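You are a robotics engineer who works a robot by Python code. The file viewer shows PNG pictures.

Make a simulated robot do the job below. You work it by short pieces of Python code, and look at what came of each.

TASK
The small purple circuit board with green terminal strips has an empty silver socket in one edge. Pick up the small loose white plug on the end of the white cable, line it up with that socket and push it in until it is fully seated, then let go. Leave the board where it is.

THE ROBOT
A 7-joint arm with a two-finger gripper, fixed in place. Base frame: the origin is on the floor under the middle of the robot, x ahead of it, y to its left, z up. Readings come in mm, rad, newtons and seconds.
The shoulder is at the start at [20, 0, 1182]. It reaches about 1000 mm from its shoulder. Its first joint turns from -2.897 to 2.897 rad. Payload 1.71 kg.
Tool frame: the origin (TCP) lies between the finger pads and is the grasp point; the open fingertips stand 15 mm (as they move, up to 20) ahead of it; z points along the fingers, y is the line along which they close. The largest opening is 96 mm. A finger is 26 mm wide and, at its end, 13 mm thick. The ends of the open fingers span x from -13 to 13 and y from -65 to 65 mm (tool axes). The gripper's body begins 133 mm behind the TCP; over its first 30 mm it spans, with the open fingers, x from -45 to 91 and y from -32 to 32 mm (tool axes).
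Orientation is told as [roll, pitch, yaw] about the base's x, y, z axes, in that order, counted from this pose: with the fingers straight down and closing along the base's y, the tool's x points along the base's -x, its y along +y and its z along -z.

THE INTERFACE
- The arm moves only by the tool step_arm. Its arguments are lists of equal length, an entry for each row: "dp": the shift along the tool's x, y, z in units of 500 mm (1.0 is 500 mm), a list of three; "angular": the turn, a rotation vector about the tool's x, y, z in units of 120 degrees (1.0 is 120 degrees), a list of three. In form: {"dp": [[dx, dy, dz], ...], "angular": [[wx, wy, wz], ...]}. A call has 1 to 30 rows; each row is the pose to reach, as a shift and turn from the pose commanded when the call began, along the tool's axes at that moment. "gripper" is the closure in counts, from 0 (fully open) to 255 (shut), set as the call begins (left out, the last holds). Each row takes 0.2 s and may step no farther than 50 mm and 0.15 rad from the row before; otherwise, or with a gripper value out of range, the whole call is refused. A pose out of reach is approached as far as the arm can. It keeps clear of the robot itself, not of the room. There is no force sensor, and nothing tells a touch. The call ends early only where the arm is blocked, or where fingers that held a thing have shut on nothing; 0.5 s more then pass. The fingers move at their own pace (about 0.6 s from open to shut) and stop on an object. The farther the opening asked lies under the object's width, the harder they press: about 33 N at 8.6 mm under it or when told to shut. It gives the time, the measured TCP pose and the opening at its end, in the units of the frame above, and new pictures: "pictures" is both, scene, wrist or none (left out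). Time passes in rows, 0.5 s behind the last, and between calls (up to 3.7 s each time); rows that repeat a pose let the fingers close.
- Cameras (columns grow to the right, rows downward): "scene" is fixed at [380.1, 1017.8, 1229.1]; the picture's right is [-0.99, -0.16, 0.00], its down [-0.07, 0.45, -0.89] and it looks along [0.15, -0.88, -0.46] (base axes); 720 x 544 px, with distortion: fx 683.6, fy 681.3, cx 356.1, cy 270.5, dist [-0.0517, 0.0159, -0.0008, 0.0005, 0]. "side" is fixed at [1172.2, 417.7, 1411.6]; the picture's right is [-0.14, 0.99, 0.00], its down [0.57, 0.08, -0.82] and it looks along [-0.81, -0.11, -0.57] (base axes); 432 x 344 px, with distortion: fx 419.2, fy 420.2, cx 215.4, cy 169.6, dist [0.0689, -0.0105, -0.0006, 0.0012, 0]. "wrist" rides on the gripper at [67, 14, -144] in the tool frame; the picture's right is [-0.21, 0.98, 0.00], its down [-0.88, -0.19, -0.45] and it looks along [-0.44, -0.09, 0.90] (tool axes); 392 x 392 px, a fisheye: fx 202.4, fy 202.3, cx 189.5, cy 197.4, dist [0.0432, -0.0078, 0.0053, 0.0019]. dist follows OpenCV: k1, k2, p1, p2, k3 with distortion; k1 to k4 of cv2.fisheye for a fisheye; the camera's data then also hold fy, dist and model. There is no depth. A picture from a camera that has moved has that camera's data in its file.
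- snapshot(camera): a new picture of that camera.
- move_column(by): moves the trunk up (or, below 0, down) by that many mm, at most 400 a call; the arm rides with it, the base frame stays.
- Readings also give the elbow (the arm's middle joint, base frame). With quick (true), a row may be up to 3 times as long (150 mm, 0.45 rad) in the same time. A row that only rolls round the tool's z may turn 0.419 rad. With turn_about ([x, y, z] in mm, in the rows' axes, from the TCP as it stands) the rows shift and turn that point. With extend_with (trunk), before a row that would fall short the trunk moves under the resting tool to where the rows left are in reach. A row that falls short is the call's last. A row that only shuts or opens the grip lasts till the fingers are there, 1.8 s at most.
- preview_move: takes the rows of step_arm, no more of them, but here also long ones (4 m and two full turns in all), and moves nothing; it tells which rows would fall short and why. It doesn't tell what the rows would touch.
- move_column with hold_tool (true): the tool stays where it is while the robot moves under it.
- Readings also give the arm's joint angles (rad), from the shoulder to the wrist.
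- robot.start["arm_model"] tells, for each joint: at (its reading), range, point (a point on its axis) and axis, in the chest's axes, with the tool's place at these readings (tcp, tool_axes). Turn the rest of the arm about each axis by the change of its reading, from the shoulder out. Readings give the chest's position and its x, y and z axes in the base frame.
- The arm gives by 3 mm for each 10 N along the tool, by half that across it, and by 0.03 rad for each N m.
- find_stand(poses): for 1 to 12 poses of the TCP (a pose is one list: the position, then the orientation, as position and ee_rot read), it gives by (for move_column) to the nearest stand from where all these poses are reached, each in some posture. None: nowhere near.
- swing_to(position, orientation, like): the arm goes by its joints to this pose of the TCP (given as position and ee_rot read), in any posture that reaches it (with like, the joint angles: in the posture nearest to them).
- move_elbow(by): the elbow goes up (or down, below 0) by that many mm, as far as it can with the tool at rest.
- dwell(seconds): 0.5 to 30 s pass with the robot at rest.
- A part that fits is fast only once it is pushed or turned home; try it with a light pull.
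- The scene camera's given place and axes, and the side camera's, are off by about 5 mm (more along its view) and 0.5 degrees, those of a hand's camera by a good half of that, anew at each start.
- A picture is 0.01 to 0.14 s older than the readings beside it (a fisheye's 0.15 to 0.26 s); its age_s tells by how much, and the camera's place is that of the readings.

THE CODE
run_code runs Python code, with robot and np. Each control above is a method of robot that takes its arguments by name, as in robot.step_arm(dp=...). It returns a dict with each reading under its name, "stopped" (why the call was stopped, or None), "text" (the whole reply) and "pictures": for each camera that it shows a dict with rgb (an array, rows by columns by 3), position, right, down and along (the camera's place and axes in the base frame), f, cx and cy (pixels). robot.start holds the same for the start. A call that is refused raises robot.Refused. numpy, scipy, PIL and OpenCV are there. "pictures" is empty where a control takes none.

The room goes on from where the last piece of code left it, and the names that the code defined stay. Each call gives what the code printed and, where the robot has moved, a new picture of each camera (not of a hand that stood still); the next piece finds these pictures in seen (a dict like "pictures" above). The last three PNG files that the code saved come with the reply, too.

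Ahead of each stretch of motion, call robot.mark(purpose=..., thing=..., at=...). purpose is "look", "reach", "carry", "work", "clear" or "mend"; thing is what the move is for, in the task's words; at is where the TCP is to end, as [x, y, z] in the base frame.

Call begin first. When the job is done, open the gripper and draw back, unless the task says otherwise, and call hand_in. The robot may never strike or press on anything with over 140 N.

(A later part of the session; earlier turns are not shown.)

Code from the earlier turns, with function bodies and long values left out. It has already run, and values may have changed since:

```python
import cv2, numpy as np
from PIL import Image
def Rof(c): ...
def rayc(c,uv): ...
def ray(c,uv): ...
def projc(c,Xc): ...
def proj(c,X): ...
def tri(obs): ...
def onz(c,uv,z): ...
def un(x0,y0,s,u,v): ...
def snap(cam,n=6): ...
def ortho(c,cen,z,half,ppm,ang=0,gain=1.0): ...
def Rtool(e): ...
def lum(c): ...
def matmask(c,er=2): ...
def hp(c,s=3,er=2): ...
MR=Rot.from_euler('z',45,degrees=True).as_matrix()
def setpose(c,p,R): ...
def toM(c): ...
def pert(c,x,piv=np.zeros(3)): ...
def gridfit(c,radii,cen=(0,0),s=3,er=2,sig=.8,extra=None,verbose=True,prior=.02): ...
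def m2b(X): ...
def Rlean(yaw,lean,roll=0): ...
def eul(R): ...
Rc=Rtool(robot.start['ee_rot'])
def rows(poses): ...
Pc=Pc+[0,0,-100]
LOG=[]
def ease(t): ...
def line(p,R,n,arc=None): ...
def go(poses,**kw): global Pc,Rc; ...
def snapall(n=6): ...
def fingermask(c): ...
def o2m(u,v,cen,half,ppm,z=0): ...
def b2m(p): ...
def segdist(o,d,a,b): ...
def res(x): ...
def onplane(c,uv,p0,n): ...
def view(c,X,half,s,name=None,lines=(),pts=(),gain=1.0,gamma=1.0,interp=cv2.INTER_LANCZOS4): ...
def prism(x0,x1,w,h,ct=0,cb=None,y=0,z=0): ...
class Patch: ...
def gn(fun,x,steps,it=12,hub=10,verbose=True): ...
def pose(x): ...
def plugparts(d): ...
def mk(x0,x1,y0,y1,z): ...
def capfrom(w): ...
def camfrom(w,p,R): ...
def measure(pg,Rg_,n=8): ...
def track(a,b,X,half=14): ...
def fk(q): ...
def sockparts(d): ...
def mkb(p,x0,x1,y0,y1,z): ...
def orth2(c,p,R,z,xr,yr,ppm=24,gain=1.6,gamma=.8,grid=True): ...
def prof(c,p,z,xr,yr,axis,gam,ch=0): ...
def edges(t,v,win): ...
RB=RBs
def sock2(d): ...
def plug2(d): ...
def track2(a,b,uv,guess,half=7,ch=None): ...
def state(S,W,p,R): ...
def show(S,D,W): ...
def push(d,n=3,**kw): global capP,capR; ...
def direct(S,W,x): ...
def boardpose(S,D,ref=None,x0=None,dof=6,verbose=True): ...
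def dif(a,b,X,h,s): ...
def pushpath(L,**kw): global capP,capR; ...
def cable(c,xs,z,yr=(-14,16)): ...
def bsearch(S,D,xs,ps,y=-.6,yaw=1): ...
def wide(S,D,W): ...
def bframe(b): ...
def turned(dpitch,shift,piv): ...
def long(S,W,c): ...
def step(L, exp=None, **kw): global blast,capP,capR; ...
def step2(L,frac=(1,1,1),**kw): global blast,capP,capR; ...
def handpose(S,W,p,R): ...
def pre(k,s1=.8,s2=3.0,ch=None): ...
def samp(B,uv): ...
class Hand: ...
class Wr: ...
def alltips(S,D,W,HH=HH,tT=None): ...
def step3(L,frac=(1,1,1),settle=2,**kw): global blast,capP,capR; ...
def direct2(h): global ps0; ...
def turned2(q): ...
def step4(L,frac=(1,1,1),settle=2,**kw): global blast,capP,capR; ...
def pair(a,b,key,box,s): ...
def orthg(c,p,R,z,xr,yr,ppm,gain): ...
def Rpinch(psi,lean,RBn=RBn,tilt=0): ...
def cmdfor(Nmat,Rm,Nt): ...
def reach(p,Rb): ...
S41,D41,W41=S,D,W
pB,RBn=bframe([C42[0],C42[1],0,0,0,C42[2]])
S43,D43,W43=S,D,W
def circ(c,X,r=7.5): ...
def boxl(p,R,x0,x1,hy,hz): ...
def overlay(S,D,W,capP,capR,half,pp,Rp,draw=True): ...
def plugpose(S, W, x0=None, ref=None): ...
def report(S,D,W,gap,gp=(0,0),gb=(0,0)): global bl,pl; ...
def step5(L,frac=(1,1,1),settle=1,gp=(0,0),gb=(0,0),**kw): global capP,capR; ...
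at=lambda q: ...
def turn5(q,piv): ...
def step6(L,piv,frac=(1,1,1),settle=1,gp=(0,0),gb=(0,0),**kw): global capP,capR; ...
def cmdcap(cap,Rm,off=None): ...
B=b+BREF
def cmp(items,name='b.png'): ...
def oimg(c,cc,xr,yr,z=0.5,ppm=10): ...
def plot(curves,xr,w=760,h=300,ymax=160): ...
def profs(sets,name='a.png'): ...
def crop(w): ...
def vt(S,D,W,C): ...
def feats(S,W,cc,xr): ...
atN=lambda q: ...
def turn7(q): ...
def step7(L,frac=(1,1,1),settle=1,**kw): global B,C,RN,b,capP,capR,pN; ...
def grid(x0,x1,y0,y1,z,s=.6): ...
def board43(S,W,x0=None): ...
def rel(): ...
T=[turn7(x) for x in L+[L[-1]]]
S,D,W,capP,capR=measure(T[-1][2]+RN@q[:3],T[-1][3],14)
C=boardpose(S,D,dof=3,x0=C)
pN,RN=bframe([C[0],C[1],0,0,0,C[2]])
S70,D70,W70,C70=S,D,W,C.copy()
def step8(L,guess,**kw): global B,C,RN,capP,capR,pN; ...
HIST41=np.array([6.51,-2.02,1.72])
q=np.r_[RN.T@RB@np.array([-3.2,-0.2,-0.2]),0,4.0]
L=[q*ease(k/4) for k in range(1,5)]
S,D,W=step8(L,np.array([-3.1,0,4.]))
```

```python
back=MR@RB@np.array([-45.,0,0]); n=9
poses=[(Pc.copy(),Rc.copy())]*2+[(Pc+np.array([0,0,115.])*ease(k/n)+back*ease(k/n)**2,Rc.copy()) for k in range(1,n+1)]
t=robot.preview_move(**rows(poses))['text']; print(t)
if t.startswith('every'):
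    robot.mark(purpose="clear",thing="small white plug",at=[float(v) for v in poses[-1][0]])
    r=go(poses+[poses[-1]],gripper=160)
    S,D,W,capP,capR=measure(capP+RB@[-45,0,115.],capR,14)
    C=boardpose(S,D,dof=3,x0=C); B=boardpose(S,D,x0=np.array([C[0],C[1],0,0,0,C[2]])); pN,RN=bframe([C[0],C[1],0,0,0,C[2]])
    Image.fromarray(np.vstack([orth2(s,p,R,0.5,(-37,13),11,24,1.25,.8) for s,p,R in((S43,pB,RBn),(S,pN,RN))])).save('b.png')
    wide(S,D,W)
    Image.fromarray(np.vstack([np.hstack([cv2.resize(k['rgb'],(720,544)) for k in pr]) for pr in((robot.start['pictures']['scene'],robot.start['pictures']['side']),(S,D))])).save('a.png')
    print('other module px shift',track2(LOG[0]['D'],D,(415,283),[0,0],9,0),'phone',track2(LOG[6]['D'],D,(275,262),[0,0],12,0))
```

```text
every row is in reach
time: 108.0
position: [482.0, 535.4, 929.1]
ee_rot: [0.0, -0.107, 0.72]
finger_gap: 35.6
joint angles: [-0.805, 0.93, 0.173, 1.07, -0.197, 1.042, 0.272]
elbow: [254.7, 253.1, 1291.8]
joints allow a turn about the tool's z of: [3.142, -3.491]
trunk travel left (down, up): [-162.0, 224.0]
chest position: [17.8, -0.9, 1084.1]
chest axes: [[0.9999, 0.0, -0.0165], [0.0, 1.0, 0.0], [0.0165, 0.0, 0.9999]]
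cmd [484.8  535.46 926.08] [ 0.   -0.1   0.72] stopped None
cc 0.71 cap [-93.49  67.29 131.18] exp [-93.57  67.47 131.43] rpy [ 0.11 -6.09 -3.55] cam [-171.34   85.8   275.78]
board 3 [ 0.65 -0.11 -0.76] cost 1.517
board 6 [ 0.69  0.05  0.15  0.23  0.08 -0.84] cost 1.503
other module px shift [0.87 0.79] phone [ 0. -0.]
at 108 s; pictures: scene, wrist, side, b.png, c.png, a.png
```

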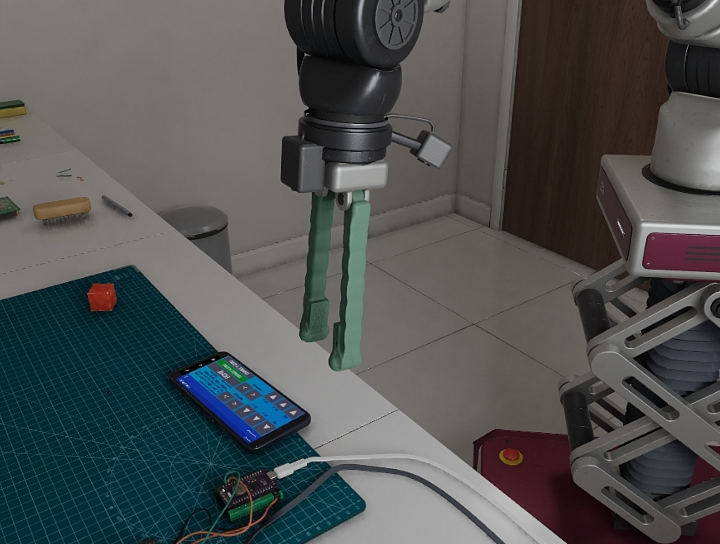

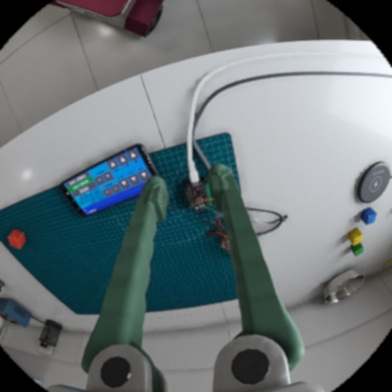

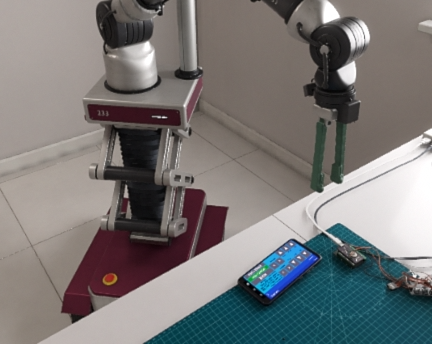

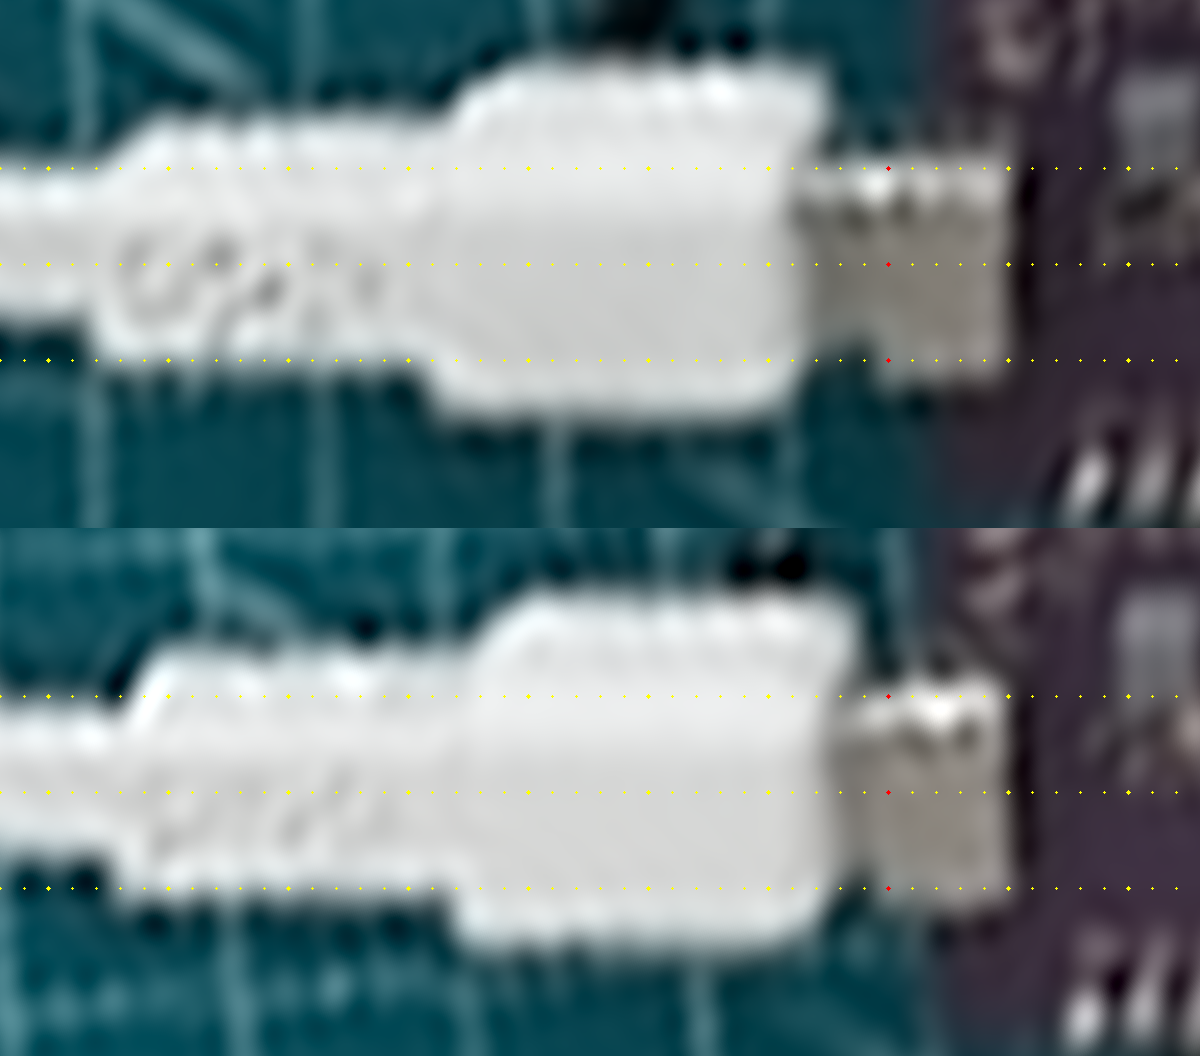

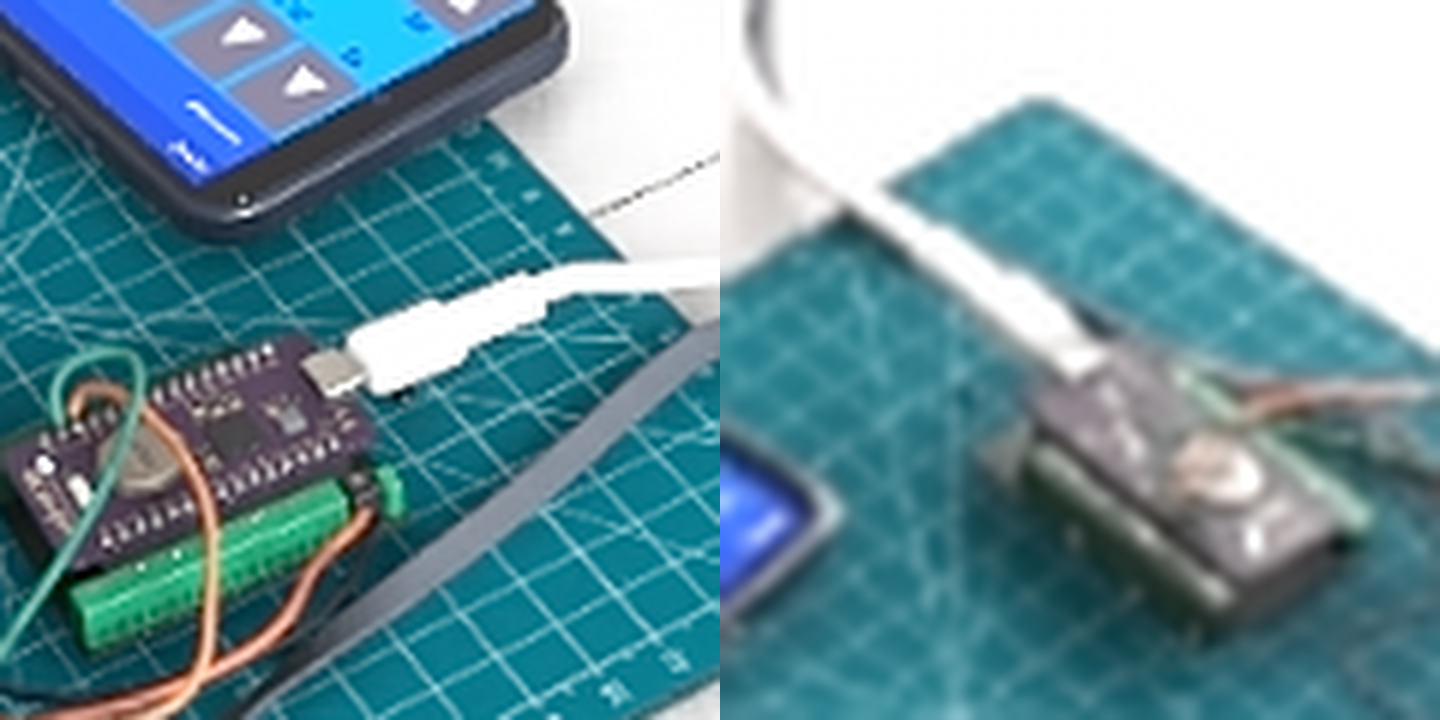

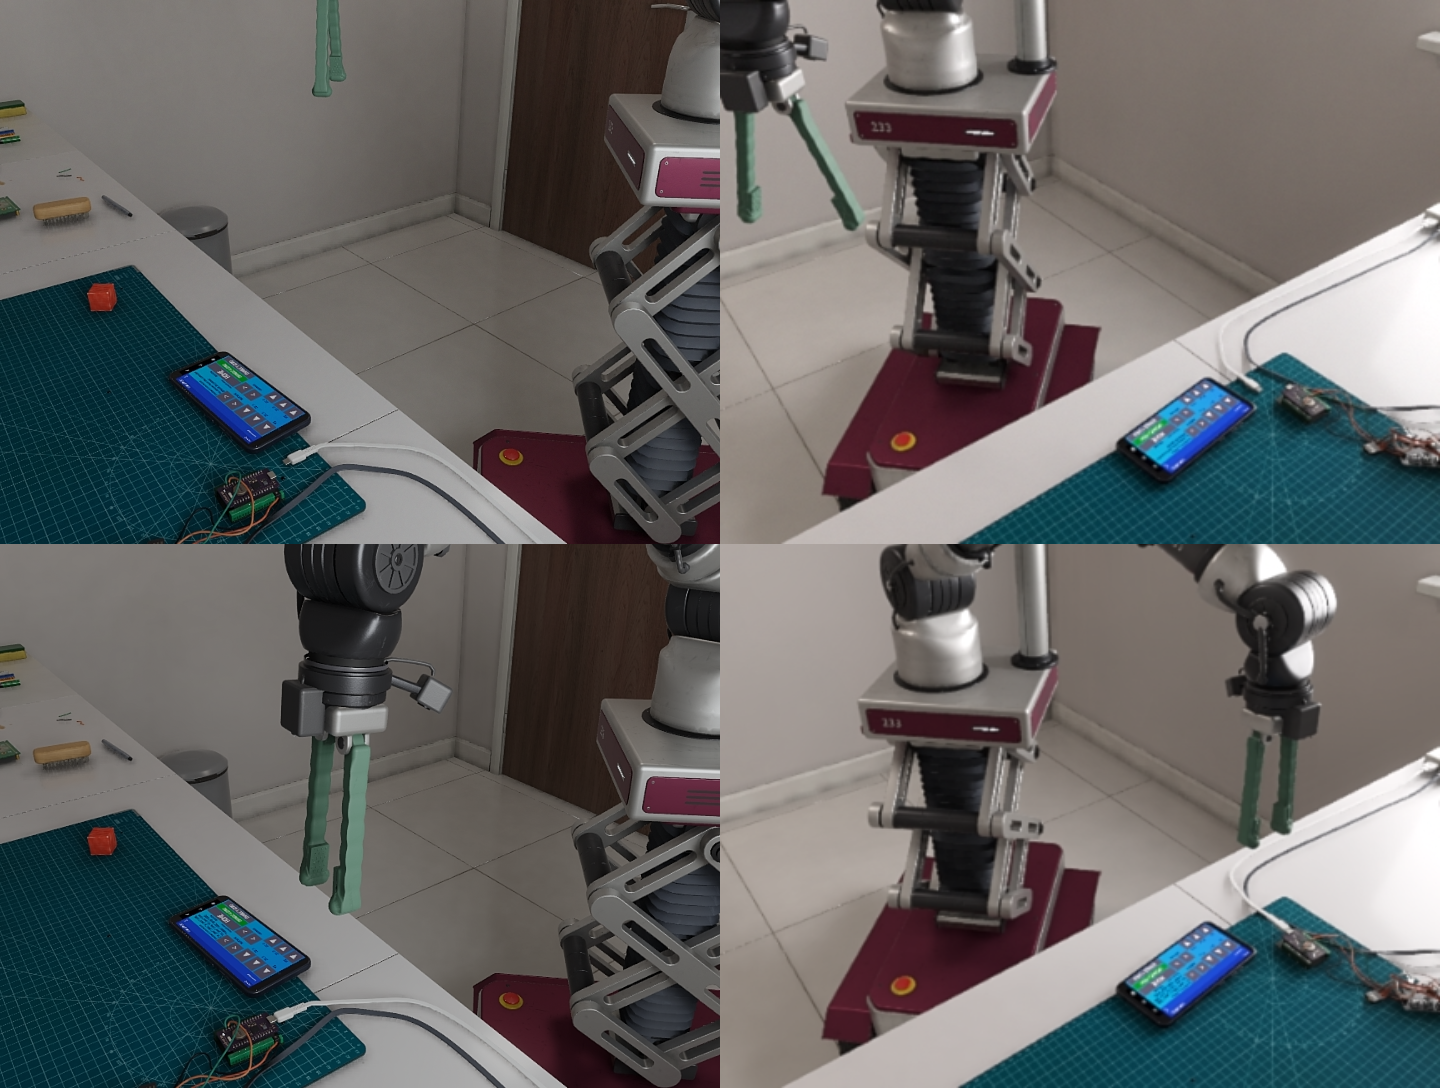

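Request:
hand_in()

```text
Handed in.
```

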